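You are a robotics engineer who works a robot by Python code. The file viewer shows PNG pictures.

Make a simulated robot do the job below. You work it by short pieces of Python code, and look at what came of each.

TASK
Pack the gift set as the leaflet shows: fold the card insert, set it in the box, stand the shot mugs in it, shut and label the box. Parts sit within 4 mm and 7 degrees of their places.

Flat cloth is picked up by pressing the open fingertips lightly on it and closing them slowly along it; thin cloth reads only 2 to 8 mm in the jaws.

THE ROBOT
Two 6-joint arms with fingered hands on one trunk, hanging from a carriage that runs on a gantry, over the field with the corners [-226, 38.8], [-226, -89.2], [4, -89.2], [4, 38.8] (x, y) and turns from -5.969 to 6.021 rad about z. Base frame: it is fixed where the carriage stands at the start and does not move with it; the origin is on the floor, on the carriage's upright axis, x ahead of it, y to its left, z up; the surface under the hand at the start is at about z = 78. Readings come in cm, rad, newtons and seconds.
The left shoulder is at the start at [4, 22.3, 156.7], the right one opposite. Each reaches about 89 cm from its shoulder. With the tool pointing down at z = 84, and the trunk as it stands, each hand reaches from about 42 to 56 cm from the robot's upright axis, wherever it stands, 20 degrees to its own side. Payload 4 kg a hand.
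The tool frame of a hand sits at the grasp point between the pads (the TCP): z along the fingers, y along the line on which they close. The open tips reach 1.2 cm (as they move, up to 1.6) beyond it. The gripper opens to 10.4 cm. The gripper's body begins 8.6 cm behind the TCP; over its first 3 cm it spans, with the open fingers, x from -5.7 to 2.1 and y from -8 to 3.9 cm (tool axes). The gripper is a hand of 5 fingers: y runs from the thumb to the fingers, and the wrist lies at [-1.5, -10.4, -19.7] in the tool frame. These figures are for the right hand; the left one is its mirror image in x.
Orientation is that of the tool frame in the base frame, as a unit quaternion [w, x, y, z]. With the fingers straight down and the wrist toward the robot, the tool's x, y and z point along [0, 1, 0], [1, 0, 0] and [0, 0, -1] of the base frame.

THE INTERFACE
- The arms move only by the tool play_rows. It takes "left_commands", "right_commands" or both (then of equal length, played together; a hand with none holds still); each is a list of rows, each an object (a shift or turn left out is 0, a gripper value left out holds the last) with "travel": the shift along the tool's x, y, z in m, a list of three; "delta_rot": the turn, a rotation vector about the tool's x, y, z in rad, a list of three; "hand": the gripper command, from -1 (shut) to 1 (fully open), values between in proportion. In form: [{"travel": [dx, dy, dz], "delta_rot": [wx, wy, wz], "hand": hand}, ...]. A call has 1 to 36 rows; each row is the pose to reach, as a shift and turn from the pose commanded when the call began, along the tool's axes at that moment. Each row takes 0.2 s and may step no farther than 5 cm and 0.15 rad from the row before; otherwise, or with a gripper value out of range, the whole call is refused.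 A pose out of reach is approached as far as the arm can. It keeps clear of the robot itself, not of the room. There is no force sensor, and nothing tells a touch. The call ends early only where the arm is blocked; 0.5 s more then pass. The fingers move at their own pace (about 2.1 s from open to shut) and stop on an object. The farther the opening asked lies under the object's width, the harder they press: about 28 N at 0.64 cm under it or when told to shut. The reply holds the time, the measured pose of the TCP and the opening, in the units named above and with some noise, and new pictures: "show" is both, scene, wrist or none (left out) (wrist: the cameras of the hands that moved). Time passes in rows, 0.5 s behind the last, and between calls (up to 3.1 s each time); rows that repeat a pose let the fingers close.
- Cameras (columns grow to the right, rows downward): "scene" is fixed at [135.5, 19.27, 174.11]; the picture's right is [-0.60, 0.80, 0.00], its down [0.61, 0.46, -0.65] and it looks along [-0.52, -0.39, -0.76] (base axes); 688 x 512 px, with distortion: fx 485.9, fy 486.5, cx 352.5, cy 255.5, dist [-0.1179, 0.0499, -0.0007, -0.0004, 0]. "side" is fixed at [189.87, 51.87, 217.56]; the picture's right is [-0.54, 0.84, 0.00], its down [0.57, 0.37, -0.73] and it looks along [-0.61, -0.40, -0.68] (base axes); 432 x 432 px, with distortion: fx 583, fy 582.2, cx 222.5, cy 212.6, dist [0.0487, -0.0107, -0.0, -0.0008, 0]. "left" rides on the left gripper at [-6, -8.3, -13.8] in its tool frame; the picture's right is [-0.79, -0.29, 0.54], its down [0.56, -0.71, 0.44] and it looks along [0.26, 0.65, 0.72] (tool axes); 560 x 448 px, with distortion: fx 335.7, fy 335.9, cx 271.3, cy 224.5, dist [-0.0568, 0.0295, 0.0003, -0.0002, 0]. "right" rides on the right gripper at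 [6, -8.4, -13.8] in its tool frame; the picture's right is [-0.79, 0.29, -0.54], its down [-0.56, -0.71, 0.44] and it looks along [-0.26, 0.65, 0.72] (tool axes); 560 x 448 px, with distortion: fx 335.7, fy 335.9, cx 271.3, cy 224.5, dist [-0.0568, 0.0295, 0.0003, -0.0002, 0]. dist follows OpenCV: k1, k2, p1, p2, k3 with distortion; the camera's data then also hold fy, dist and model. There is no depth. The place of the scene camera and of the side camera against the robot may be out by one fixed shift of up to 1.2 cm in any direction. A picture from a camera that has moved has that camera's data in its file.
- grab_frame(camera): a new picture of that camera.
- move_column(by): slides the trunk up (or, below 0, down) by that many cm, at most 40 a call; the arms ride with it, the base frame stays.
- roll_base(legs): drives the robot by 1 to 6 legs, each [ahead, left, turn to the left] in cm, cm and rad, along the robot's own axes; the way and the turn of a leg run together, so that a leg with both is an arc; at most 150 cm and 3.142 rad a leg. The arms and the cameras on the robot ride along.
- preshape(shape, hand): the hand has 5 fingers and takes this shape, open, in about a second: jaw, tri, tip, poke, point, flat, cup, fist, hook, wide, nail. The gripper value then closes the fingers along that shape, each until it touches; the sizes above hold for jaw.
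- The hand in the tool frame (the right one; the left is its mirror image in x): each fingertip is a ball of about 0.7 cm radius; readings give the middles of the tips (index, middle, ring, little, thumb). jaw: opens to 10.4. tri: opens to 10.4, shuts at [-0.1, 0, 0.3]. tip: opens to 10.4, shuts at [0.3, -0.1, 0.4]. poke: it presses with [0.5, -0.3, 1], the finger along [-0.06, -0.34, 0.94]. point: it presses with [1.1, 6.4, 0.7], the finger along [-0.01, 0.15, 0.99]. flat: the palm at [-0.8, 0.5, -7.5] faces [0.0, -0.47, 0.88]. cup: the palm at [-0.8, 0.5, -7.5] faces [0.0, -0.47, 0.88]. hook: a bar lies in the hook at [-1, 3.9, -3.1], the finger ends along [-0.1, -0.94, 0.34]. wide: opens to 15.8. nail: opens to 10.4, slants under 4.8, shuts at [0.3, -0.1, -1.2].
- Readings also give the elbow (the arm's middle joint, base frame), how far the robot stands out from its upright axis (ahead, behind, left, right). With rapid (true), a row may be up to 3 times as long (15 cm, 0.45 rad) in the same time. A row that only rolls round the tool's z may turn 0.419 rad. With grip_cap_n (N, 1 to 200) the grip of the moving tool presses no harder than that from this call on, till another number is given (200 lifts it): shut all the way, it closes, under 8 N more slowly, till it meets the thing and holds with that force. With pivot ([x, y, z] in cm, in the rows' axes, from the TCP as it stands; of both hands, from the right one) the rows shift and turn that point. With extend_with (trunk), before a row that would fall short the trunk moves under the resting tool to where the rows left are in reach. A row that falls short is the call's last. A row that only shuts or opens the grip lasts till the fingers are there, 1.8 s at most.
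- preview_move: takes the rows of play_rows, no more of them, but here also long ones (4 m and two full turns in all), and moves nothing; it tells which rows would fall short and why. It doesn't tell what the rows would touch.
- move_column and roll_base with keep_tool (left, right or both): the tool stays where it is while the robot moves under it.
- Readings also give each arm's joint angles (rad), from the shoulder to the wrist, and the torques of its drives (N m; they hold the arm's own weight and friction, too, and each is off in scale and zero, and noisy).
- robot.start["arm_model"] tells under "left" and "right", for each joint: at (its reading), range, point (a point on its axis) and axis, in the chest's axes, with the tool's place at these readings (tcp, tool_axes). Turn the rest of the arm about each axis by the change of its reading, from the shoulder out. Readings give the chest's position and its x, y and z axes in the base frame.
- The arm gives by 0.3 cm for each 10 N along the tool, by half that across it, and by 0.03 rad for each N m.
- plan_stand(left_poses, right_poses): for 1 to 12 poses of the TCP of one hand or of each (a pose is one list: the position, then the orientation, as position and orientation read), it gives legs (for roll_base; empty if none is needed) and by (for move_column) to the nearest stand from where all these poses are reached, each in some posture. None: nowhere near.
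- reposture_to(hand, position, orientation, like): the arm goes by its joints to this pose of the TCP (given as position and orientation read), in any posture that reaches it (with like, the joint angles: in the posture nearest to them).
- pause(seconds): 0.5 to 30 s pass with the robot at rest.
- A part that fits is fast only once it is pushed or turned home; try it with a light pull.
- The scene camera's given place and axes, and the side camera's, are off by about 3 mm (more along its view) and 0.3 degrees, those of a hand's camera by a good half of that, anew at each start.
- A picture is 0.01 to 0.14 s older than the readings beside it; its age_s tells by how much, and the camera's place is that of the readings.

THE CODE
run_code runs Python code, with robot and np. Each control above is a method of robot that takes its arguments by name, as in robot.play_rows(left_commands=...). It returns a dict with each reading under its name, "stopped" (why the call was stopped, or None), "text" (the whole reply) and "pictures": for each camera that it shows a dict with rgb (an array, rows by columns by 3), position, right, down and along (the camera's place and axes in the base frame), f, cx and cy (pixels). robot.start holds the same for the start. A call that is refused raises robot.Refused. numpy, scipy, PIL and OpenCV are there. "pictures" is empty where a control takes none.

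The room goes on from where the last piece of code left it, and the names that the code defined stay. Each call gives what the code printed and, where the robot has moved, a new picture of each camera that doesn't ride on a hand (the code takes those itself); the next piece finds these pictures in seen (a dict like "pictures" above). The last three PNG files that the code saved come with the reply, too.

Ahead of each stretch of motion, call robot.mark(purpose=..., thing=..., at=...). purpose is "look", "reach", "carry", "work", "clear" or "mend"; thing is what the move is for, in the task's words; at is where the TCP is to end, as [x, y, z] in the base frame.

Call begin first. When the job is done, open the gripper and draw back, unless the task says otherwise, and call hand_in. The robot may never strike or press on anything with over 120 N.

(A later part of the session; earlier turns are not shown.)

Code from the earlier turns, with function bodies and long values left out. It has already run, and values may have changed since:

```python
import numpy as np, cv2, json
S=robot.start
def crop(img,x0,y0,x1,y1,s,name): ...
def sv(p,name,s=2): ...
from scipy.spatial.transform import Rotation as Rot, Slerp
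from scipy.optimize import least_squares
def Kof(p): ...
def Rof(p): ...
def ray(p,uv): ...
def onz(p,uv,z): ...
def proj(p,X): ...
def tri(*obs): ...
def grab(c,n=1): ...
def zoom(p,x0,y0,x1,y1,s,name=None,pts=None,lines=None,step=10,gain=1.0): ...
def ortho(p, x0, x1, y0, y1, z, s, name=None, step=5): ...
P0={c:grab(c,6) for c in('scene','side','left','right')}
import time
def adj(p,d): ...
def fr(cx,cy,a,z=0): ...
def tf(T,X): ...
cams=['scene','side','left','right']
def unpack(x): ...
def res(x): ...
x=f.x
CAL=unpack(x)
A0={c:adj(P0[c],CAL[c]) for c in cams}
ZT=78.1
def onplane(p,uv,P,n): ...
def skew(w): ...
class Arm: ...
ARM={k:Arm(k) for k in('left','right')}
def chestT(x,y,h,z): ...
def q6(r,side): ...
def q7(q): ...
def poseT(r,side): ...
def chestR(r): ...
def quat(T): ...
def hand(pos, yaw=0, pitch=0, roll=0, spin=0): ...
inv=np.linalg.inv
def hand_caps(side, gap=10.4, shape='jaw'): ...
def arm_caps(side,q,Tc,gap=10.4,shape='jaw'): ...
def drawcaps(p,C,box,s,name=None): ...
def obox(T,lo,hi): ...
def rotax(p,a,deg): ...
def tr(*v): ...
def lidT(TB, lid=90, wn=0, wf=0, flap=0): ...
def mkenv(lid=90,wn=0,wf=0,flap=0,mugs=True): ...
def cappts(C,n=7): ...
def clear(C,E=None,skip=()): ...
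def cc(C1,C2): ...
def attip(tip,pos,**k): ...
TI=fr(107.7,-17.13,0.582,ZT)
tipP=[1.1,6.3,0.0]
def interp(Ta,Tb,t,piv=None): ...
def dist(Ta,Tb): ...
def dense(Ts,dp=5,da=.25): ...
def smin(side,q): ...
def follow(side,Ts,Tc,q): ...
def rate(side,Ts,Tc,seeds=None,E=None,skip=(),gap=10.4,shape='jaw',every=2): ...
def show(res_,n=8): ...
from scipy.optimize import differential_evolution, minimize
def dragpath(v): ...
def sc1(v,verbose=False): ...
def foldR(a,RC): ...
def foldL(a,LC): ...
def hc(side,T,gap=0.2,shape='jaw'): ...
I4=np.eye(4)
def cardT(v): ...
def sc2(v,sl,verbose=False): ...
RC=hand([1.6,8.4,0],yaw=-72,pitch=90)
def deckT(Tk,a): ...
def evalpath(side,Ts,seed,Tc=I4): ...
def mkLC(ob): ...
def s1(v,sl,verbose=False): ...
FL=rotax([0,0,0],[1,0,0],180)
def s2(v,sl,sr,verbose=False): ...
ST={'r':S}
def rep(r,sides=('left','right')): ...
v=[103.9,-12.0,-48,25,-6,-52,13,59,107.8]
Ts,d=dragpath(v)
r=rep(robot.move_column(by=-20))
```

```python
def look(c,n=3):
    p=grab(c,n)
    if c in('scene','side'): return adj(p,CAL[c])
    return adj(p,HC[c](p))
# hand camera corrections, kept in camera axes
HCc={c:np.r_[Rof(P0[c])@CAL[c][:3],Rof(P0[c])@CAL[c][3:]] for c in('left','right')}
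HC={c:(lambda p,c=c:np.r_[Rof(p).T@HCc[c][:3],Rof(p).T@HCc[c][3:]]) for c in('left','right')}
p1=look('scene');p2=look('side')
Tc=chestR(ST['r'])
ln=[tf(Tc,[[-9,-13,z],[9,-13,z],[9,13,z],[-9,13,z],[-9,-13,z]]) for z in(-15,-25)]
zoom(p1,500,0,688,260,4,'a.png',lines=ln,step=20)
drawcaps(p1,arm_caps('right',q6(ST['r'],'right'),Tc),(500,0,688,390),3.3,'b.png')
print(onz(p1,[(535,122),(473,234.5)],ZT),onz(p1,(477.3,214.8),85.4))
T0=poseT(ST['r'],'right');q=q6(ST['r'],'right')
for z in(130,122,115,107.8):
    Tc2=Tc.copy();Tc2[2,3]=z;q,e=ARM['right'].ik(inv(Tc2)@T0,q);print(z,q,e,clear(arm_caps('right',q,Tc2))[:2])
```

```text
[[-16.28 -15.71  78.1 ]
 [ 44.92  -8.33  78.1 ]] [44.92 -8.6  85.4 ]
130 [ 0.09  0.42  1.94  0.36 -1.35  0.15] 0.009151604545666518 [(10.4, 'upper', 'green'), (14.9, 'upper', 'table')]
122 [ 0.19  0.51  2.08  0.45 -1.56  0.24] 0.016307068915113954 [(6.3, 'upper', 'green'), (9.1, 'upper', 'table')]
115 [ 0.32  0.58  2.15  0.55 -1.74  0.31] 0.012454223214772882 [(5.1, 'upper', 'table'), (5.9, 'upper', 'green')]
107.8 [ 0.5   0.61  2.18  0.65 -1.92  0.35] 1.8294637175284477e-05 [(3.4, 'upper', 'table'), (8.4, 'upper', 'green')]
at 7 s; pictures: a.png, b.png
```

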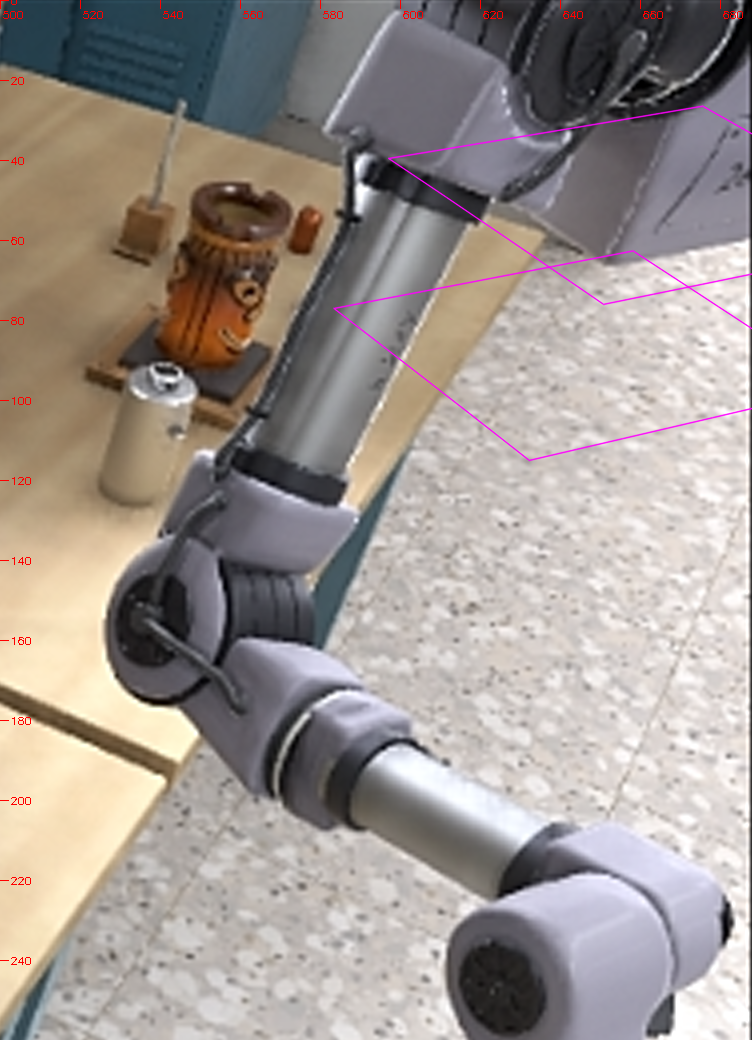

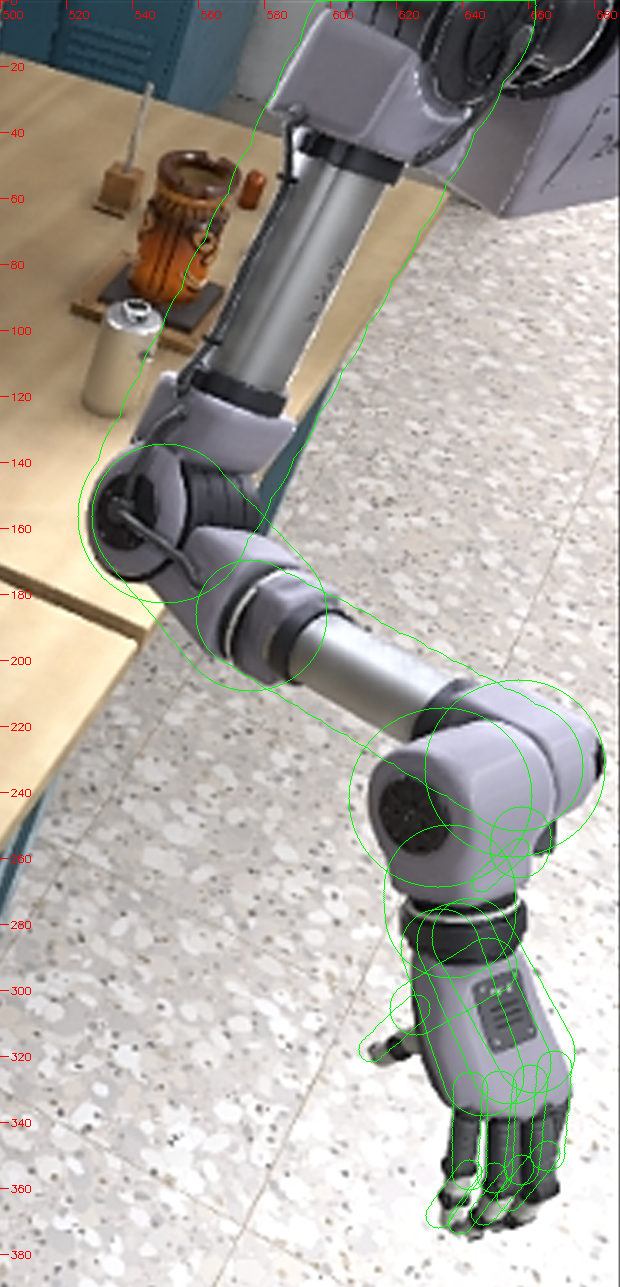

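```python
from scipy.interpolate import CubicSpline, PchipInterpolator
CMD={}
def sync(r=None,sides=('left','right')):
    r=r or ST['r']
    for s in sides: CMD[s]=poseT(r,s)
sync()
def spline(Ts,n=200,piv=None):
    # smooth curve through key poses
    if len(Ts)==2: return [interp(Ts[0],Ts[1],t,piv) for t in np.linspace(0,1,n)]
    s=np.r_[0,np.cumsum([max(dist(a,b)[0],dist(a,b)[1]*25,1e-3) for a,b in zip(Ts[:-1],Ts[1:])])]
    piv=np.zeros(3) if piv is None else np.array(piv,float)
    qs=np.array([Rot.from_matrix(T[:3,:3]).as_quat() for T in Ts])
    for i in range(1,len(qs)):
        if qs[i]@qs[i-1]<0:qs[i]*=-1
    f=PchipInterpolator(s,np.c_[[tf(T,piv) for T in Ts],qs]);out=[]
    for v in f(np.linspace(0,s[-1],n)):
        T=np.eye(4);T[:3,:3]=Rot.from_quat(v[3:]).as_matrix();T[:3,3]=v[:3]-T[:3,:3]@piv;out.append(T)
    return out
def jpath(side,qs,Tc,T0=None,T1=None,n=200):
    qs=np.array(qs);s=np.r_[0,np.cumsum(np.linalg.norm(np.diff(qs,axis=0),axis=1))]
    Q=PchipInterpolator(s,qs)(np.linspace(0,s[-1],n));Ts=[Tc@ARM[side].fk(q) for q in Q]
    E0=inv(Ts[0])@T0 if T0 is not None else I4;E1=inv(Ts[-1])@T1 if T1 is not None else I4
    return [T@interp(E0,E1,t) for T,t in zip(Ts,np.linspace(0,1,n))]
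def timed(paths,vp=3.8,va=.115,n=None,nmin=2):
    # paths: dict side->dense list (same length); returns dict side->row poses, eased
    N=len(next(iter(paths.values())))
    ds=np.max([[max(dist(a,b)[0]/vp,dist(a,b)[1]/va) for a,b in zip(P[:-1],P[1:])] for P in paths.values()],0)+1e-6
    s=np.r_[0,np.cumsum(ds)]
    if n is None:n=max(nmin,int(np.ceil(s[-1]+(2 if s[-1]>3 else 1))))
    w=np.minimum(1,np.minimum(np.arange(n)+.7,np.arange(n)[::-1]+.6)/2.0);u=np.cumsum(w)/w.sum()*s[-1]
    idx=np.interp(u,s,np.arange(N));out={}
    for k,P in paths.items():
        out[k]=[interp(P[min(int(i),N-2)],P[min(int(i),N-2)+1],i-min(int(i),N-2)) for i in idx]
    return out
def torows(side,Ts,g=None,T0=None):
    T0=CMD[side] if T0 is None else T0;iT=inv(T0);rows=[]
    for i,T in enumerate(Ts):
        D=iT@T;row={'travel':[float(x) for x in D[:3,3]/100],'delta_rot':[float(x) for x in Rot.from_matrix(D[:3,:3]).as_rotvec()]}
        gi=g[i] if isinstance(g,(list,np.ndarray)) else g
        if gi is not None:row['hand']=float(np.clip(gi,-1,1))
        rows.append(row)
    return rows
def gval(gap): return gap/10.4*2-1
def play(rows,g={},prev=False,quiet=False,**kw):
    n=len(next(iter(rows.values())));k=int(np.ceil(n/36));cuts=np.linspace(0,n,k+1).round().astype(int)
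    if prev:
        st=int(np.ceil(n/36));r=robot.preview_move(**{s+'_commands':torows(s,P[::-1][::st][::-1]) for s,P in rows.items()});print('PREVIEW',r['text']);return r
    for a,b in zip(cuts[:-1],cuts[1:]):
        args={s+'_commands':torows(s,P[a:b],(list(g[s][a:b]) if isinstance(g.get(s),(list,np.ndarray)) else g.get(s))) for s,P in rows.items()}
        r=robot.play_rows(**args,**kw);ST['r']=r
        for s,P in rows.items():CMD[s]=P[b-1].copy()
        if r['stopped']:
            print('STOPPED',r['stopped']);sync(r,rows.keys());break
    if not quiet:
        rep(r,rows.keys())
        for s in rows:
            M=poseT(r,s);print(s,'meas-cmd',M[:3,3]-CMD[s][:3,3],np.degrees(Rot.from_matrix(M[:3,:3]@CMD[s][:3,:3].T).as_rotvec()))
    return r
def check(side,Ts,Tc=None,q=None,gap=10.4,shape='jaw',E=None,skip=(),other=None,verbose=True):
    Tc=chestR(ST['r']) if Tc is None else Tc;q=q6(ST['r'],side) if q is None else q;Q=[];es=[];cl=[];oc=[]
    for i,T in enumerate(Ts):
        q,e=ARM[side].ik(inv(Tc)@T,q,it=30);Q.append(q);es.append(e)
        C=arm_caps(side,q,Tc,gap,shape);cl.append(clear(C,E,skip)[0]+(i,))
        if other is not None:oc.append(cc(C,other)+(i,))
    Q=np.array(Q)
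    if verbose:print(side,'n',len(Ts),'ikerr %.2f margin %.2f smin %.1f maxstep %.2f'%(max(es),min(ARM[side].margin(q) for q in Q),min(smin(side,q) for q in Q),np.abs(np.diff(Q,axis=0)).max() if len(Q)>1 else 0),'clear',min(cl),'other',min(oc) if oc else None,'qend',Q[-1])
    return Q
def mark(purpose,thing,T): robot.mark(purpose=purpose,thing=thing,at=[float(x) for x in (T[:3,3] if np.ndim(T)==2 else T)])
Tc=chestR(ST['r']);Tlow=Tc.copy();Tlow[2,3]=107.3
v=[103.9,-12.0,-48,25,-6,-52,13.4,57.3,107.3];sc1(v,True);Ts,d=dragpath(v)
Tpre=tr(-0.5,4.5,5)@Ts[1]
qpre,e=ARM['right'].ik(inv(Tlow)@Tpre,[.5,1,.7,-.2,-1.2,1.5]);print(qpre,e)
for dz in(0,5,10,15,20,29):print(dz,clear(arm_caps('right',qpre,tr(0,0,dz)@Tlow,4,'point')))
rows=timed({'right':jpath('right',[q6(ST['r'],'right'),qpre],Tc,CMD['right'])})
check('right',rows['right'],shape='point');play(rows,prev=True)
```

```text
0.3213412159488982 2.6464512656408807 (1.2, 'upper', 'table') [[ 0.59  0.95  0.61 -0.33 -1.17  1.33]
 [ 0.62  0.91  0.49 -0.4  -1.08  1.39]
 [ 0.36  0.88  0.97 -0.28 -1.45  1.44]
 [ 0.36  0.77  1.15 -0.38 -1.69  1.46]] [-10.53  12.2    0.  ]
[ 0.66  0.9   0.67 -0.4  -1.27  1.3 ] 8.132669125929092e-05
0 [(1.1, 'th', 'table'), (3.4, 'palm', 'wingF2'), (4.8, 'elbow', 'blue')]
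5 [(3.4, 'palm', 'wingF2'), (4.7, 'f3', 'wingF1'), (6.1, 'th', 'table')]
10 [(3.3, 'f3', 'wingF2'), (4.7, 'f3', 'wingF1'), (6.4, 'f3', 'wingF0')]
15 [(4.3, 'f3', 'wingF2'), (5.2, 'f3', 'wingF1'), (6.6, 'f3', 'wingF0')]
20 [(7.9, 'th', 'wingF2'), (8.4, 'f3', 'wingF1'), (8.9, 'f3', 'wingF0')]
29 [(12.5, 'f3', 'flap'), (13.8, 'th', 'wingF2'), (14.1, 'th', 'wingF1')]
right n 19 ikerr 0.01 margin 0.64 smin 3.8 maxstep 0.08 clear (12.8, 'f3', 'flap', 18) other None qend [ 0.65  0.9   0.67 -0.39 -1.27  1.3 ]
PREVIEW every row is in reach
right fingertips at the last pose, as now bent (base frame): [[103.1, -7.3, 113.1], [101.6, -8.8, 113.2], [100.0, -10.1, 113.8], [97.6, -10.7, 115.5], [94.8, -0.5, 108.4]]
at 7 s; pictures: scene, side
```

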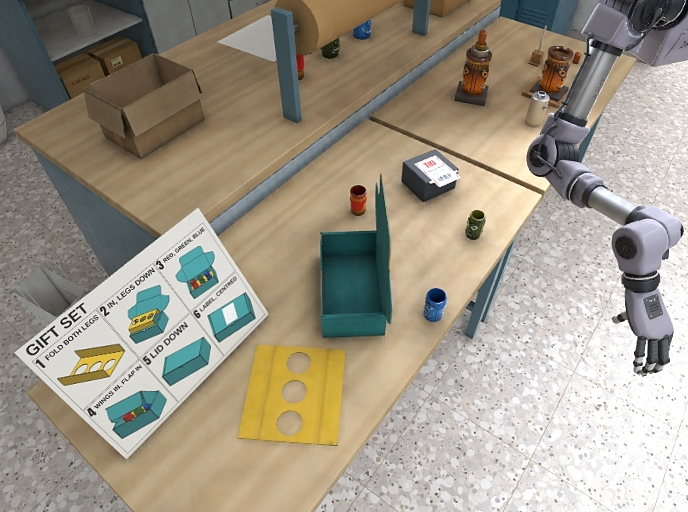

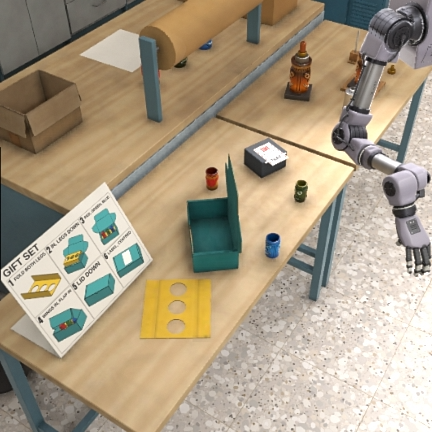

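```python
r=robot.preshape(shape='point',hand='right');print(r['right_fingertips'],r['right_finger_gap'])
r=play(rows)
print(r['right_fingertips'])
Rh1=look('right');sv(Rh1,'a.png',2)
p1=look('scene');drawcaps(p1,arm_caps('right',q6(r,'right'),chestR(r),4,'point'),(330,200,560,450),4,'b.png')
```

```text
[[1.19, 6.37, -0.13], [-0.98, -0.79, -5.16], [-2.54, -0.99, -5.82], [-4.21, -1.28, -6.18], [1.91, 3.28, -2.71]] 0.0
t 12.8 stopped None base [3.86, 13.68, 0.999] chest [3.87, 13.34, 136.89]
right [98.45, -4.04, 111.1] [0.22, 0.906, 0.361, 0.027] gap 0.0 q [ 0.65  0.9   0.68 -0.39 -1.28  1.29]
right meas-cmd [-0.11  0.14  0.08] [-0.11  0.32  0.04]
[[1.11, 6.28, 0.0], [-0.95, -0.7, -5.81], [-2.71, -1.01, -6.31], [-4.26, -1.1, -6.67], [1.78, 3.0, -2.68]]
at 13 s; pictures: scene, side, a.png, b.png
```

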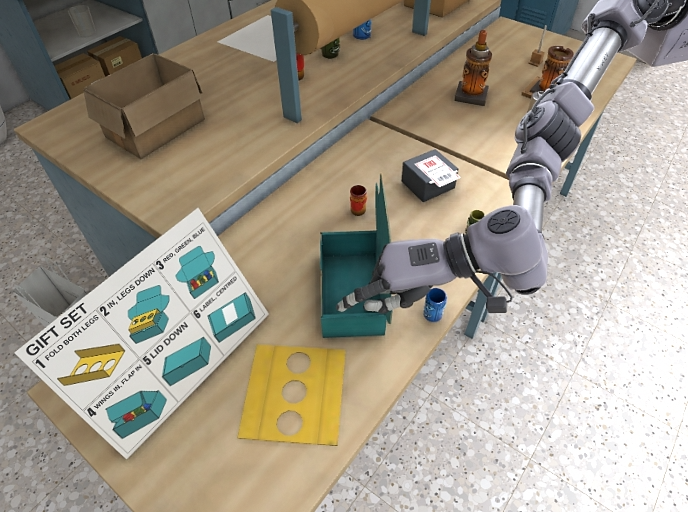

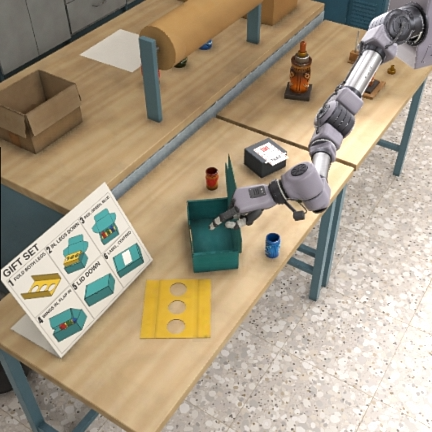

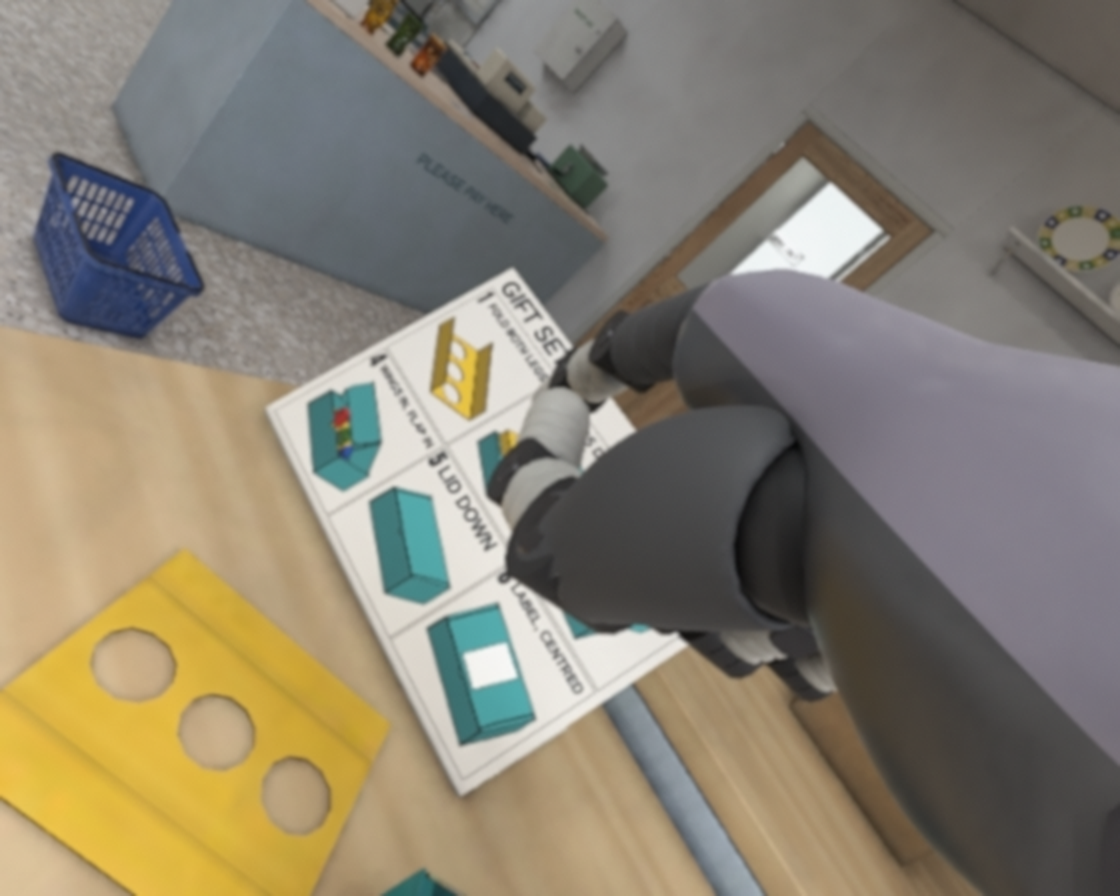

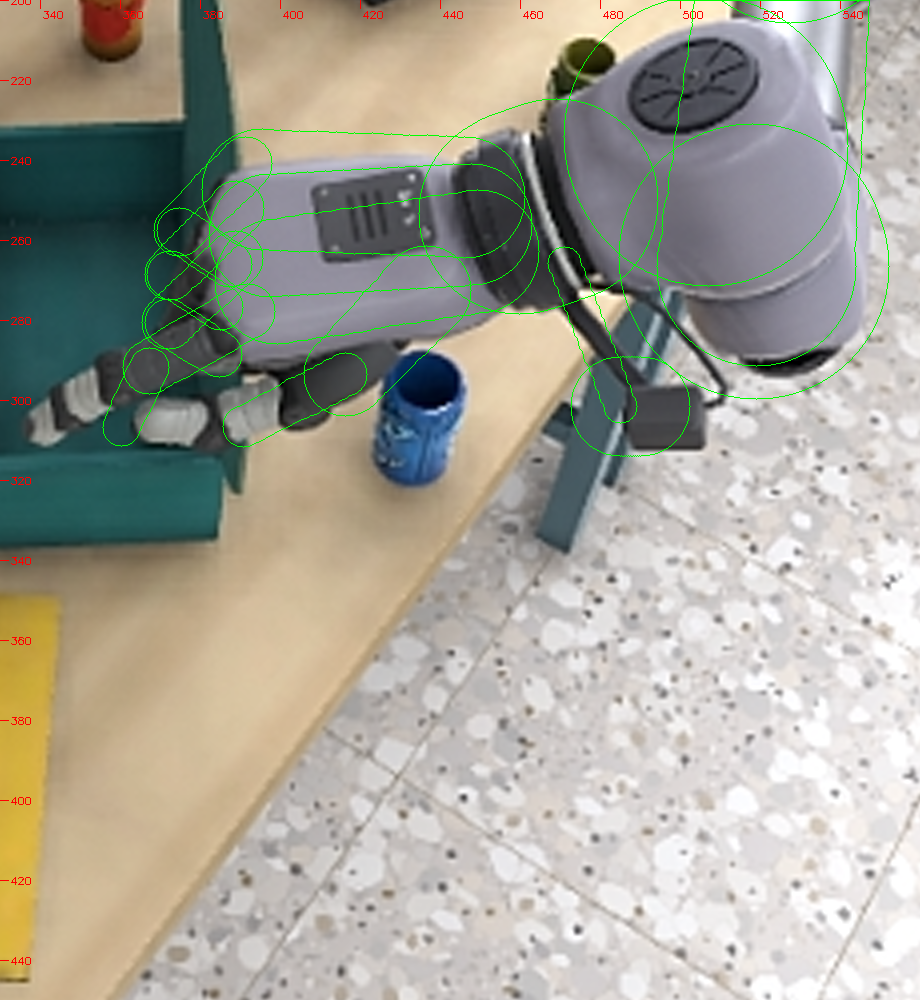

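```python
Tr=poseT(ST['r'],'right')
for n,a,b in(('tip',(368,304.5),(278,210)),('IP',(382,305.5),(260,240)),('MCP',(404,299),(275,280))):
    X,e=tri((p1,a),(Rh1,b));print(n,tf(inv(Tr),X),e)
def holes(p,T,rad=2.6,verbose=False):
    # sub-pixel edge points of the yellow card near model curves -> returns pixel points
    pass
def yellow(p):
    f=p['rgb'].astype(np.float32);return (f[...,0]+f[...,1])/2/(f.sum(2)+30)-f[...,2]/(f.sum(2)+30)
def edgepts(p,F,X,Nn,rng=4,minc=.05,sign=-1):
    # X model points, Nn outward 3D normals; finds strongest falling edge of F along the projected normal
    uv=proj(p,X);n=proj(p,X+Nn*.2)-uv;tn=n/np.maximum(np.linalg.norm(n,axis=1),1e-6)[:,None]
    s=np.arange(-rng,rng+.01,.25);G=(uv[:,None]+tn[:,None]*s[None,:,None]).astype(np.float32)
    V=cv2.remap(cv2.GaussianBlur(F,(0,0),.6),G[...,0],G[...,1],cv2.INTER_LINEAR)
    D=sign*(V[:,4:]-V[:,:-4]);i=D.argmax(1);h,w=F.shape
    ok=(D.max(1)>minc*.3)&(i>0)&(i<D.shape[1]-1)&(uv[:,0]>rng+1)&(uv[:,0]<w-rng-2)&(uv[:,1]>rng+1)&(uv[:,1]<h-rng-2)&(sign*(V[:,-1]-V[:,0])>minc)
    W=np.maximum(D-.5*D.max(1)[:,None],0)*(np.abs(np.arange(D.shape[1])[None]-i[:,None])<8);off=(W*s[2:-2]).sum(1)/(W.sum(1)+1e-9)
    return uv+tn*off[:,None],ok
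def cardmodel(L=21.43,W=20,pitch=6.85,rad=2.6):
    X=[];Nn=[];Tn=[]
    for k in(-1,0,1):
        for a in np.arange(0,360,15):
            c,s=np.cos(np.radians(a)),np.sin(np.radians(a));X.append([k*pitch+rad*c,rad*s,0]);Nn.append([-c,-s,0]);Tn.append([-s,c,0])
    for t in np.linspace(-.46,.46,16):
        for s in(-1,1):
            X+=[[s*L/2,t*W,0],[t*L,s*W/2,0]];Nn+=[[s,0,0],[0,s,0]];Tn+=[[0,1,0],[1,0,0]]
    return np.array(X),np.array(Nn,float),np.array(Tn,float)
def nres(p,X,Tn,uv):
    a=proj(p,X);t=proj(p,X+Tn*.1)-a;t/=np.linalg.norm(t,axis=1)[:,None]+1e-9;d=a-uv;return d[:,0]*t[:,1]-d[:,1]*t[:,0]
RAW={'scene':P0['scene'],'side':P0['side'],'right1':grab('right',4)}
X,Nn,Tn=cardmodel();TIz=tr(0,0,.1)@TI
EP={}
for k,p in(('scene',A0['scene']),('side',A0['side']),('right1',Rh1)):
    uv,ok=edgepts(p,yellow(p),tf(TIz,X),Nn@TI[:3,:3].T,rng=5 if k=='right1' else 3);EP[k]=(uv,ok);print(k,ok.sum(),np.std(nres(p,tf(TIz,X),Tn@TI[:3,:3].T,uv)[ok]))
tipuv=(340.6,306.6);tipX=tf(Tr,ST['r']['right_fingertips'][0]);print(proj(p1,tipX))
def res2(x):
    r=res(x[:39]);C=unpack(x[:39]);X,Nn,Tn=cardmodel(x[10],x[11],x[39],x[40]);T=fr(x[7],x[8],x[9],x[0]+.1)
    for k,(uv,ok) in EP.items():
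        if k=='right1':
            p=RAW[k];R0=Rof(P0['right']);M=Rof(p).T@R0;p=adj(p,np.r_[M@C['right'][:3]+x[41:44],M@C['right'][3:]+x[44:47]])
        else:p=adj(RAW[k],C[k])
        r+=list(nres(p,tf(T,X),Tn@T[:3,:3].T,uv)[ok]/1.2)
    r+=list(x[41:44]/.06)+list(x[44:47]/.0015)
    r+=list((proj(adj(P0['scene'],C['scene']),tipX)-tipuv)/1.0)
    return np.array(r)
f=least_squares(res2,np.r_[x[:39],6.85,2.6,np.zeros(6)],loss='soft_l1');x2=f.x;sd=np.sqrt(np.diag(np.linalg.inv(f.jac.T@f.jac)))
print([(n,round(v,3),round(s,3)) for n,v,s in zip('zt,bx,by,ba,bl,bw,bh,ix,iy,ia,il,iw'.split(','),x2.tolist(),sd.tolist())],x2[39:41])
C2=unpack(x2[:39]); print({k:np.r_[v[:3],np.degrees(v[3:])] for k,v in C2.items()})
```

```text
tip [ 1.92  3.04 -2.57] [array([ 0. , -0.3]), array([-0.9, -0.2])]
IP [ 2.05  0.79 -2.74] [array([0.1, 0.9]), array([3.1, 0.6])]
MCP [ 1.62 -1.93 -4.73] [array([0., 1.]), array([4.3, 0.9])]
scene 136 0.40949984225716546
side 136 0.3912453859564034
right1 116 1.5611995026877037
[340.39 304.5 ]
[('zt', 78.361, 0.229), ('bx', 79.763, 0.128), ('by', -23.259, 0.111), ('ba', 0.692, 0.003), ('bl', 24.692, 0.097), ('bw', 13.898, 0.068), ('bh', 8.223, 0.084), ('ix', 107.524, 0.133), ('iy', -17.191, 0.126), ('ia', 0.582, 0.003), ('il', 21.36, 0.074), ('iw', 19.888, 0.069)] [6.77 2.53]
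{'scene': array([-0.66, -0.62, -0.92, -0.  ,  0.  , -0.07]), 'side': array([-0.56, -0.36, -0.84,  0.09, -0.16, -0.17]), 'left': array([-0.16,  0.01, -0.15,  0.  ,  0.09, -0.04]), 'right': array([ 0.17, -0.03,  0.22, -0.03, -0.32, -0.03])}
at 13 s; pictures: none, as the robot has not moved
```

```python
CAL=C2;ZT=78.3;TB=fr(79.76,-23.26,0.692,ZT);TI=fr(107.52,-17.19,0.582,ZT);ENV=mkenv()
HCc={c:np.r_[Rof(P0[c])@CAL[c][:3],Rof(P0[c])@CAL[c][3:]] for c in('left','right')}
A0={c:adj(P0[c],CAL[c]) for c in cams}
ENV['green']=obox(tr(44.7,-8.6,ZT),[-2.1,-2.1,0],[2.1,2.1,7.4])
_hc0=hand_caps
def hand_caps(side,gap=10.4,shape='jaw'):
    if shape!='point':return _hc0(side,gap,shape)
    C=[c for c in _hc0('right',gap,'tip') if c[3] in('palm','flange','cam')]
    P=lambda *a:np.array(a,float)
    C+=[(P(1.3,2.6,-9.3),P(1.2,5.5,-5),1,'f0'),(P(1.2,5.5,-5),P(1.1,6.3,0),.75,'f0'),(P(1.8,3,-2.7),P(2.05,.8,-2.75),.85,'TH'),(P(2.05,.8,-2.75),P(1.6,-1.9,-4.7),1.05,'TH'),(P(1.6,-1.9,-4.7),P(.6,-3.6,-11.5),1.6,'TH')]
    for k,t in(((-.8,2.8,-9.4),(-1,-.7,-5.8)),((-2.9,2.5,-9.5),(-2.7,-1,-6.3)),((-4.8,2,-9.8),(-4.3,-1.1,-6.7))):
        m=P(*k)+[0,-.3,4.7];C+=[(P(*k),m,1,'fc'),(m,P(*t),.9,'fc')]
    m=np.array([1 if side=='right' else -1,1,1]);return [(a*m,b*m,r,n) for a,b,r,n in C]
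EN2={k:ENV[k] for k in('table','wingF0','wingF1','wingF2','flap','lid','blue','green','back')}
def dragpath(v):
    px,py,yaw,pit,rol,yaw2=v[:6]
    cy=-17.19+(0.1-py); cx=79.76+(24.9-(cy+23.26)*.638)/.77; d=np.array([cx-107.52,cy+17.19,0])
    P1=np.array([px,py,ZT+.85])
    T1=attip(tipP,P1,yaw=yaw,pitch=pit,roll=rol);Tm=attip(tipP,P1+d*.5,yaw=yaw+(yaw2-yaw)*.3,pitch=pit,roll=rol);T2=attip(tipP,P1+d,yaw=yaw2,pitch=pit,roll=rol)
    return [tr(0,0,3)@T1,T1,Tm,T2],d
SK=[('f0','table'),('TH','table')]
def g(w,vb=False):
    v=[w[0],-12.2,w[1],w[2],w[3],w[4],13.35,57.3,w[5]];Ts,d=dragpath(v)
    th=tf(Ts[1],[2.05,.8,-2.75])[2]-.85-ZT
    if vb:print('thumb',th)
    return max(sc1(v,vb),-th/.9)
f=differential_evolution(g,[(100,105),(-65,-35),(10,25),(-20,20),(-62,-20),(104,113)],popsize=6,maxiter=30,seed=1,polish=False,tol=1e-3)
print(f.x,f.fun);g(f.x,True);W=f.x
```

```text
[103.55 -38.91  17.   -19.8  -58.62 104.39] -0.6818181818181818
thumb 0.6400385316960069
0.19846205056568933 2.740985899164353 (1.5, 'palm', 'wingF2') [[ 0.68  1.    0.65 -0.22 -1.28  0.89]
 [ 0.67  0.97  0.59 -0.24 -1.22  0.94]
 [ 0.53  0.91  0.92 -0.23 -1.58  1.06]
 [ 0.74  0.72  0.81 -0.48 -1.81  1.18]] [-10.64  12.3    0.  ]
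at 13 s; pictures: none, as the robot has not moved
```

```python
r=ST['r'];Tc=chestR(r);q=q6(r,'right')
cs=[clear(arm_caps('right',q,tr(0,0,-dz)@Tc,4,'point'))[:2] for dz in(12,17,22,26,29,32)]
for c in cs:print(c)
assert min(c[0][0] for c in cs)>1.2
r=rep(robot.move_column(by=-32));sync()
print(r['right_fingertips'][0],tf(CMD['right'],r['right_fingertips'][0]))
Rh2=look('right');p1=look('scene')
X,Nn,Tn=cardmodel(21.36,19.89,6.77,2.53);TIz=tr(0,0,.1)@TI
zoom(Rh2,0,0,560,448,2,'a.png',pts=tf(TIz,X),step=40)
drawcaps(p1,arm_caps('right',q6(r,'right'),chestR(r),4,'point'),(300,180,600,450),3.6,'b.png')
```

```text
[(8.3, 'fc', 'wingF2'), (8.5, 'fc', 'wingF1')]
[(4.5, 'fc', 'wingF2'), (5.5, 'fc', 'wingF1')]
[(3.5, 'fc', 'wingF2'), (5.1, 'fc', 'wingF1')]
[(3.5, 'palm', 'wingF2'), (5.1, 'palm', 'wingF1')]
[(3.5, 'palm', 'wingF2'), (5.0, 'elbow', 'blue')]
[(2.3, 'TH', 'table'), (4.0, 'elbow', 'blue')]
t 17.3 stopped None base [3.86, 13.68, 0.999] chest [3.95, 13.34, 104.81]
left [38.21, 65.43, 49.93] [0.0, 0.281, 0.96, 0.0] gap 10.37 q [ 0.54 -0.28  0.86  2.75  0.79 -2.89]
right [98.39, -3.99, 78.94] [0.221, 0.905, 0.362, 0.026] gap 0.0 q [ 0.65  0.9   0.69 -0.39 -1.28  1.29]
[1.11, 6.28, 0.0] [103.25  -7.27  81.45]
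at 17 s; pictures: scene, side, a.png, b.png
```

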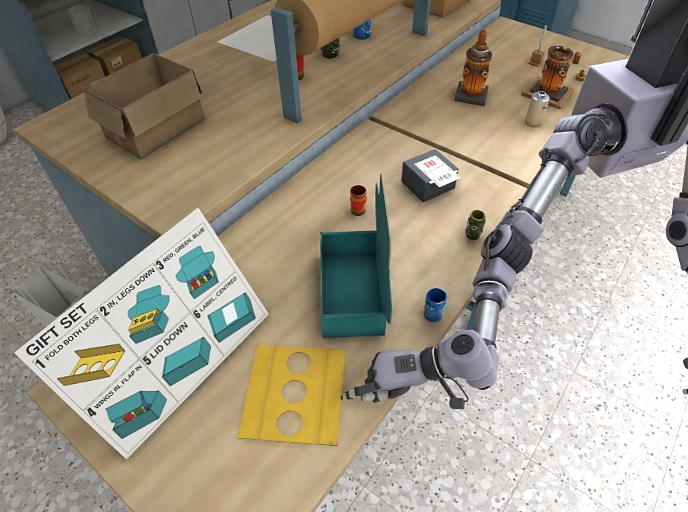

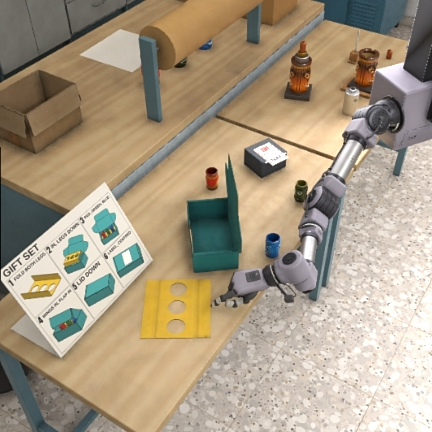

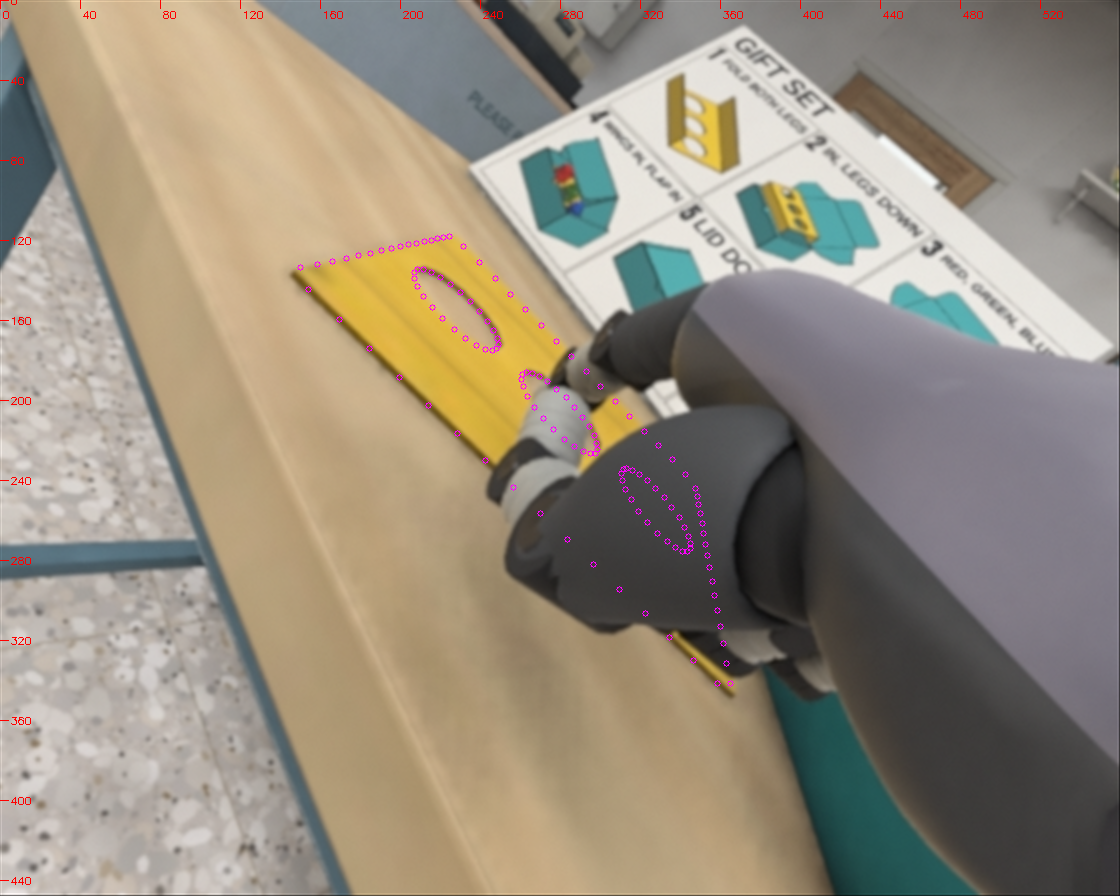

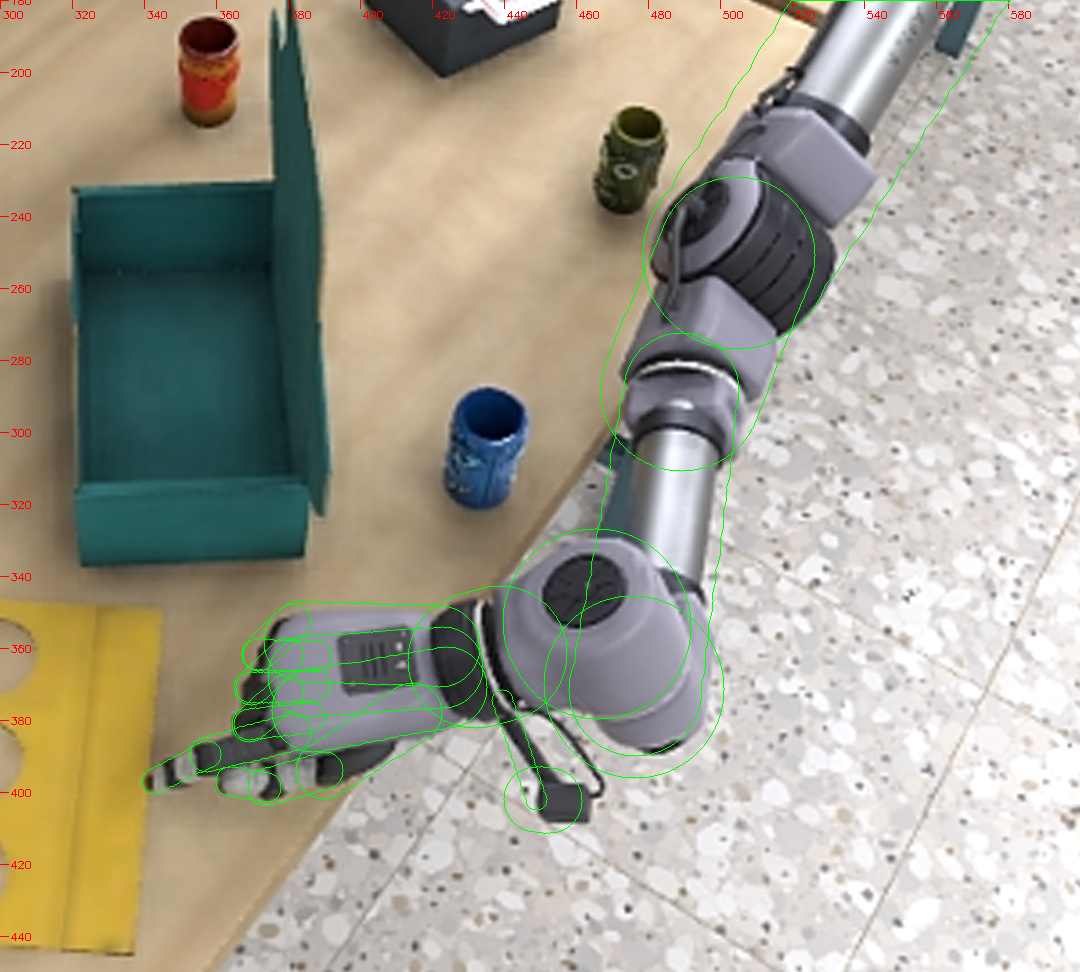

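```python
print('edge',onz(Rh2,[(56,50),(140,250),(228,440)],ZT))
_hc1=hand_caps
def hand_caps(side,gap=10.4,shape='jaw'):
    m=np.array([1 if side=='right' else -1,1,1]);C=[c for c in _hc1(side,gap,shape) if not(c[3]=='cam' and c[2]>1)]
    return C+[(np.array([6.2,-8.9,-14.3])*m,np.array([6.5,-9.5,-15.])*m,1.6,'cam')]
def arm_caps(side,q,Tc,gap=10.4,shape='jaw'):
    T,P,A=ARM[side].fk(q,True); Tw=Tc@T; P=tf(Tc,P);A=A@Tc[:3,:3].T
    off=(P[4]-P[3])-A[3]*((P[4]-P[3])@A[3]); fa=P[4]-off; o=off/np.linalg.norm(off)
    med=A[2]*(-1 if side=='right' else 1)
    C=[(P[1],P[2],4.8,'upper'),(P[2]-med*1,P[2]+med*2.6,5.2,'elbow'),(P[2],P[3],4.6,'elbow'),(P[3],fa,3.4,'fore'),(fa,fa+o*0.5,4.6,'wristA'),(P[4],P[4]+o*0.5,4.6,'wristB')]
    return C+[(tf(Tw,a),tf(Tw,b),r,n) for a,b,r,n in hand_caps(side,gap,shape)]
P1=np.array([103.6,-12.2,ZT+.15+.7]);d=np.array([-10.6,12.3,0])
def tp(P,yaw): return attip([1.11,6.28,0],P,yaw=yaw,pitch=17,roll=-18)
Ta=tp(P1+[0,0,-.15],-40.5)
appr=timed({'right':spline([CMD['right'],tp(P1+[0,.8,1.6],-41.5),Ta],piv=[1.11,6.28,0])},vp=1.5,va=.06)
Q=check('right',appr['right'],shape='point',gap=4,skip=SK)
drag=timed({'right':spline([Ta,tp(P1+d*.5+[0,0,-.15],-46),tp(P1+d+[0,0,-.15],-57)],piv=[1.11,6.28,0])},vp=1.5)
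Q=check('right',drag['right'],q=Q[-1],shape='point',gap=4,skip=SK)
for q in Q[::2]:print(clear(arm_caps('right',q,chestR(r),4,'point'),None,[('f0','table')]))
```

```text
edge [[117.18   0.86  78.3 ]
 [101.85   1.16  78.3 ]
 [ 93.89   1.15  78.3 ]]
right n 8 ikerr 0.02 margin 0.49 smin 2.5 maxstep 0.07 clear (2.3, 'flange', 'wingF2', 6) other None qend [ 0.7   0.96  0.53 -0.27 -1.19  0.98]
right n 14 ikerr 0.01 margin 0.20 smin 2.7 maxstep 0.09 clear (2.5, 'elbow', 'blue', 0) other None qend [ 0.67  0.74  0.89 -0.43 -1.8   1.2 ]
[(0.3, 'TH', 'table'), (2.5, 'elbow', 'blue'), (2.6, 'flange', 'wingF2')]
[(0.3, 'TH', 'table'), (2.7, 'elbow', 'blue'), (2.9, 'palm', 'wingF2')]
[(0.3, 'TH', 'table'), (3.2, 'palm', 'wingF2'), (3.5, 'elbow', 'blue')]
[(0.3, 'TH', 'table'), (3.7, 'palm', 'wingF2'), (4.1, 'fc', 'wingF1')]
[(0.4, 'TH', 'table'), (5.2, 'palm', 'wingF2'), (5.4, 'fc', 'wingF1')]
[(1.4, 'TH', 'table'), (7.3, 'palm', 'wingF2'), (7.6, 'fc', 'wingF1')]
[(2.6, 'TH', 'table'), (9.3, 'upper', 'green'), (9.5, 'palm', 'wingF2')]
at 17 s; pictures: none, as the robot has not moved
```

```python
mark('reach','card insert',Ta)
print(ST['r']['right_joint torques'])
r=play(appr)
print(r['right_joint torques'],r['right_fingertips'],tf(poseT(r,'right'),r['right_fingertips'][0]))
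Rh3=look('right');zoom(Rh3,200,130,380,270,5,'a.png',pts=tf(TIz,X),step=20)
p1=look('scene');zoom(p1,290,345,400,420,8,'b.png',pts=[tf(poseT(r,'right'),r['right_fingertips'][0])])
```

```text
[12.74, 13.96, -0.17, 6.72, -1.52, 0.07, 0.19]
t 19.3 stopped None base [3.86, 13.68, 0.999] chest [3.92, 13.3, 104.81]
right [97.91, -9.63, 77.65] [0.197, 0.879, 0.427, -0.079] gap 0.0 q [ 0.7   0.96  0.53 -0.27 -1.19  0.98]
right meas-cmd [-0.07 -0.1   0.05] [ 0.06 -0.1  -0.37]
[12.18, 15.36, -0.37, 7.33, -1.35, 0.1, 0.15] [[1.11, 6.28, 0.0], [-0.95, -0.7, -5.81], [-2.71, -1.01, -6.31], [-4.26, -1.1, -6.67], [1.78, 3.0, -2.68]] [103.51 -12.33  79.06]
at 19 s; pictures: scene, side, a.png, b.png
```

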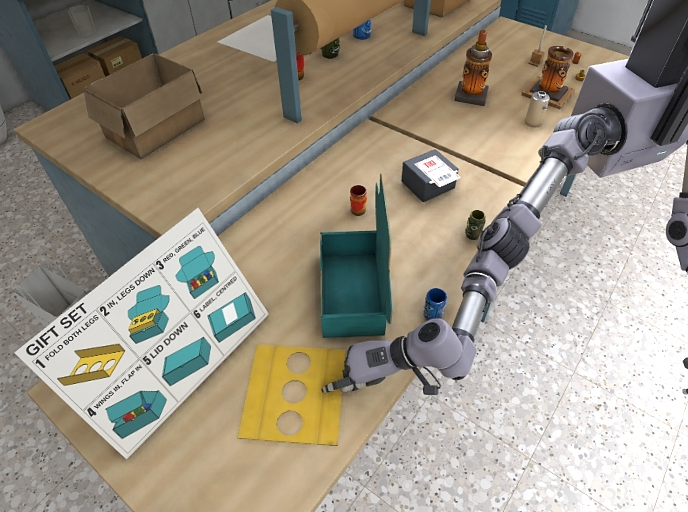

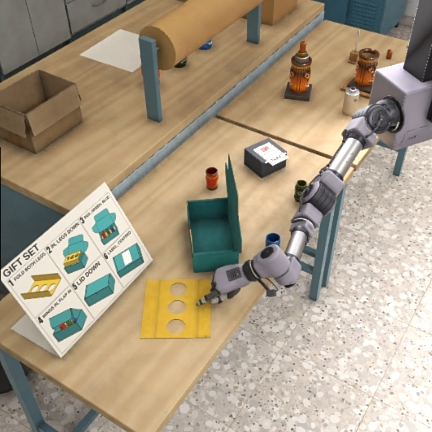

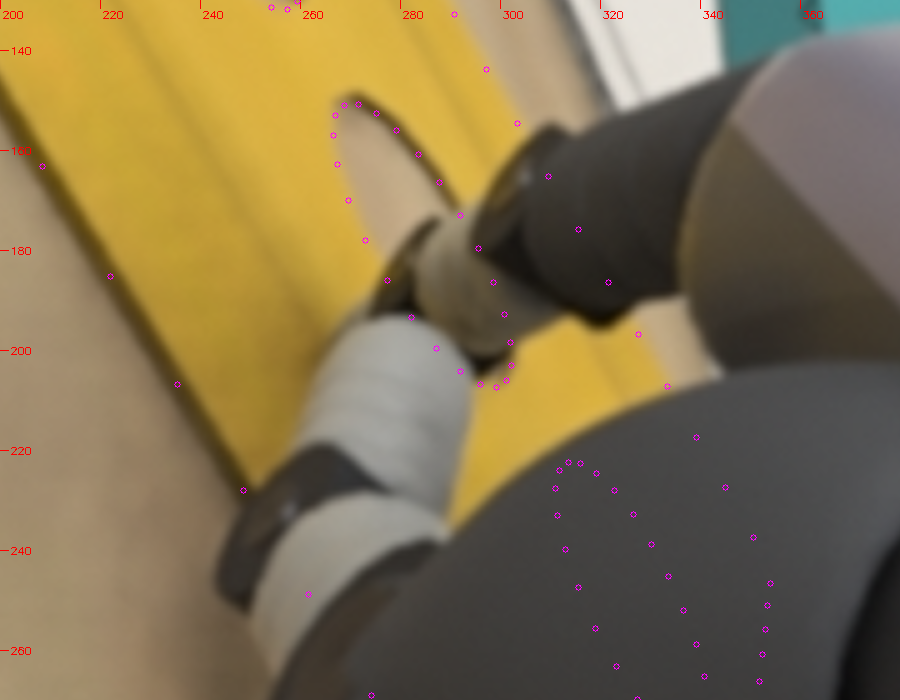

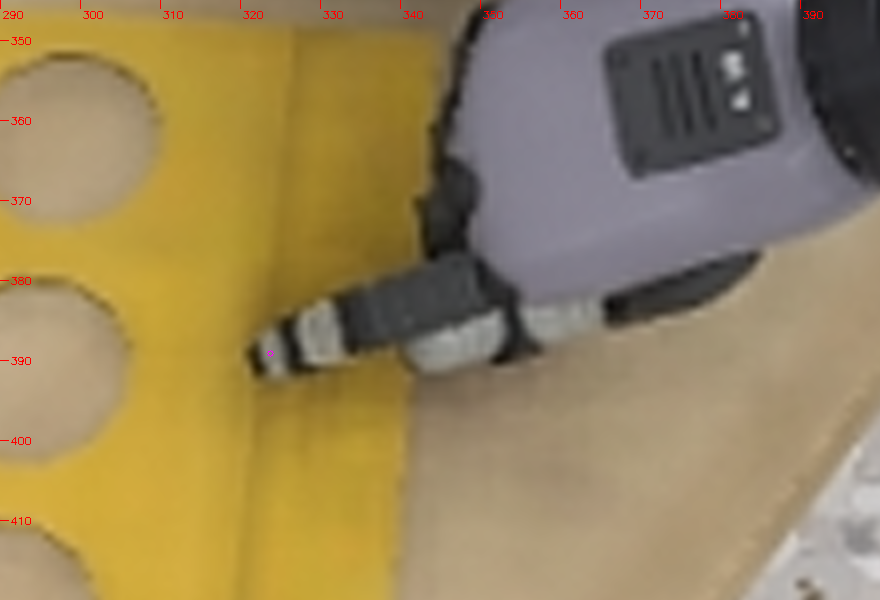

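```python
r=play({'right':[tr(0,0,-.25)@CMD['right']]})
print(r['right_joint torques'],r['right_fingertips'],tf(poseT(r,'right'),r['right_fingertips'][0]))
```

```text
t 19.9 stopped None base [3.86, 13.68, 0.999] chest [3.95, 13.32, 104.81]
right [97.88, -9.65, 77.62] [0.198, 0.879, 0.427, -0.077] gap 0.0 q [ 0.71  0.96  0.52 -0.27 -1.19  0.99]
right meas-cmd [-0.1  -0.12  0.27] [ 0.06 -0.35 -0.32]
[12.47, 14.26, -0.23, 6.53, -1.32, 0.21, 0.15] [[1.11, 6.28, 0.0], [-0.95, -0.7, -5.81], [-2.71, -1.01, -6.31], [-4.26, -1.1, -6.67], [1.78, 3.0, -2.68]] [103.48 -12.35  79.05]
at 20 s; pictures: scene, side
```

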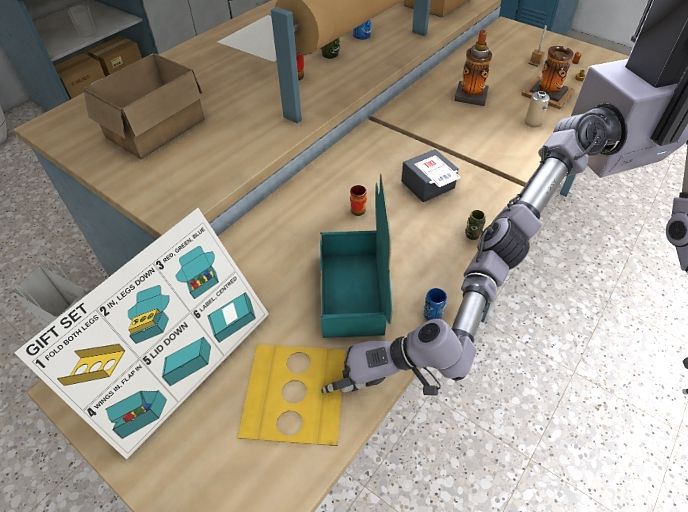

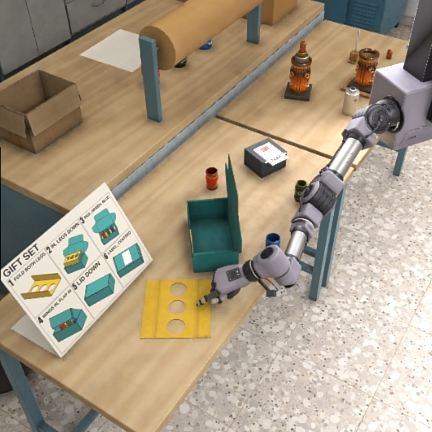

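```python
drag=timed({'right':spline([CMD['right'],tp(P1+d*.5+[0,0,-.45],-46),tp(P1+d+[0,0,-.45],-57)],piv=[1.11,6.28,0])},vp=1.5)
mark('work','card insert',drag['right'][-1])
r=play({'right':drag['right'][:5]})
print(r['right_joint torques'],r['right_fingertips'][0],tf(poseT(r,'right'),r['right_fingertips'][0]))
p1=look('scene');ortho(p1,80,126,-34,12,ZT+.1,18,'a.png')
```

```text
t 21.3 stopped None base [3.86, 13.68, 0.999] chest [3.99, 13.32, 104.81]
right [94.55, -5.26, 77.3] [0.195, 0.891, 0.403, -0.078] gap 0.0 q [ 0.52  0.94  0.85 -0.19 -1.46  1.09]
right meas-cmd [ 0.06 -0.29 -0.  ] [ 0.34 -0.77 -0.03]
[11.25, 14.9, -0.07, 5.89, -0.85, -0.13, 0.1] [1.19, 6.41, 0.03] [100.14  -8.3   78.74]
at 21 s; pictures: scene, side, a.png
```

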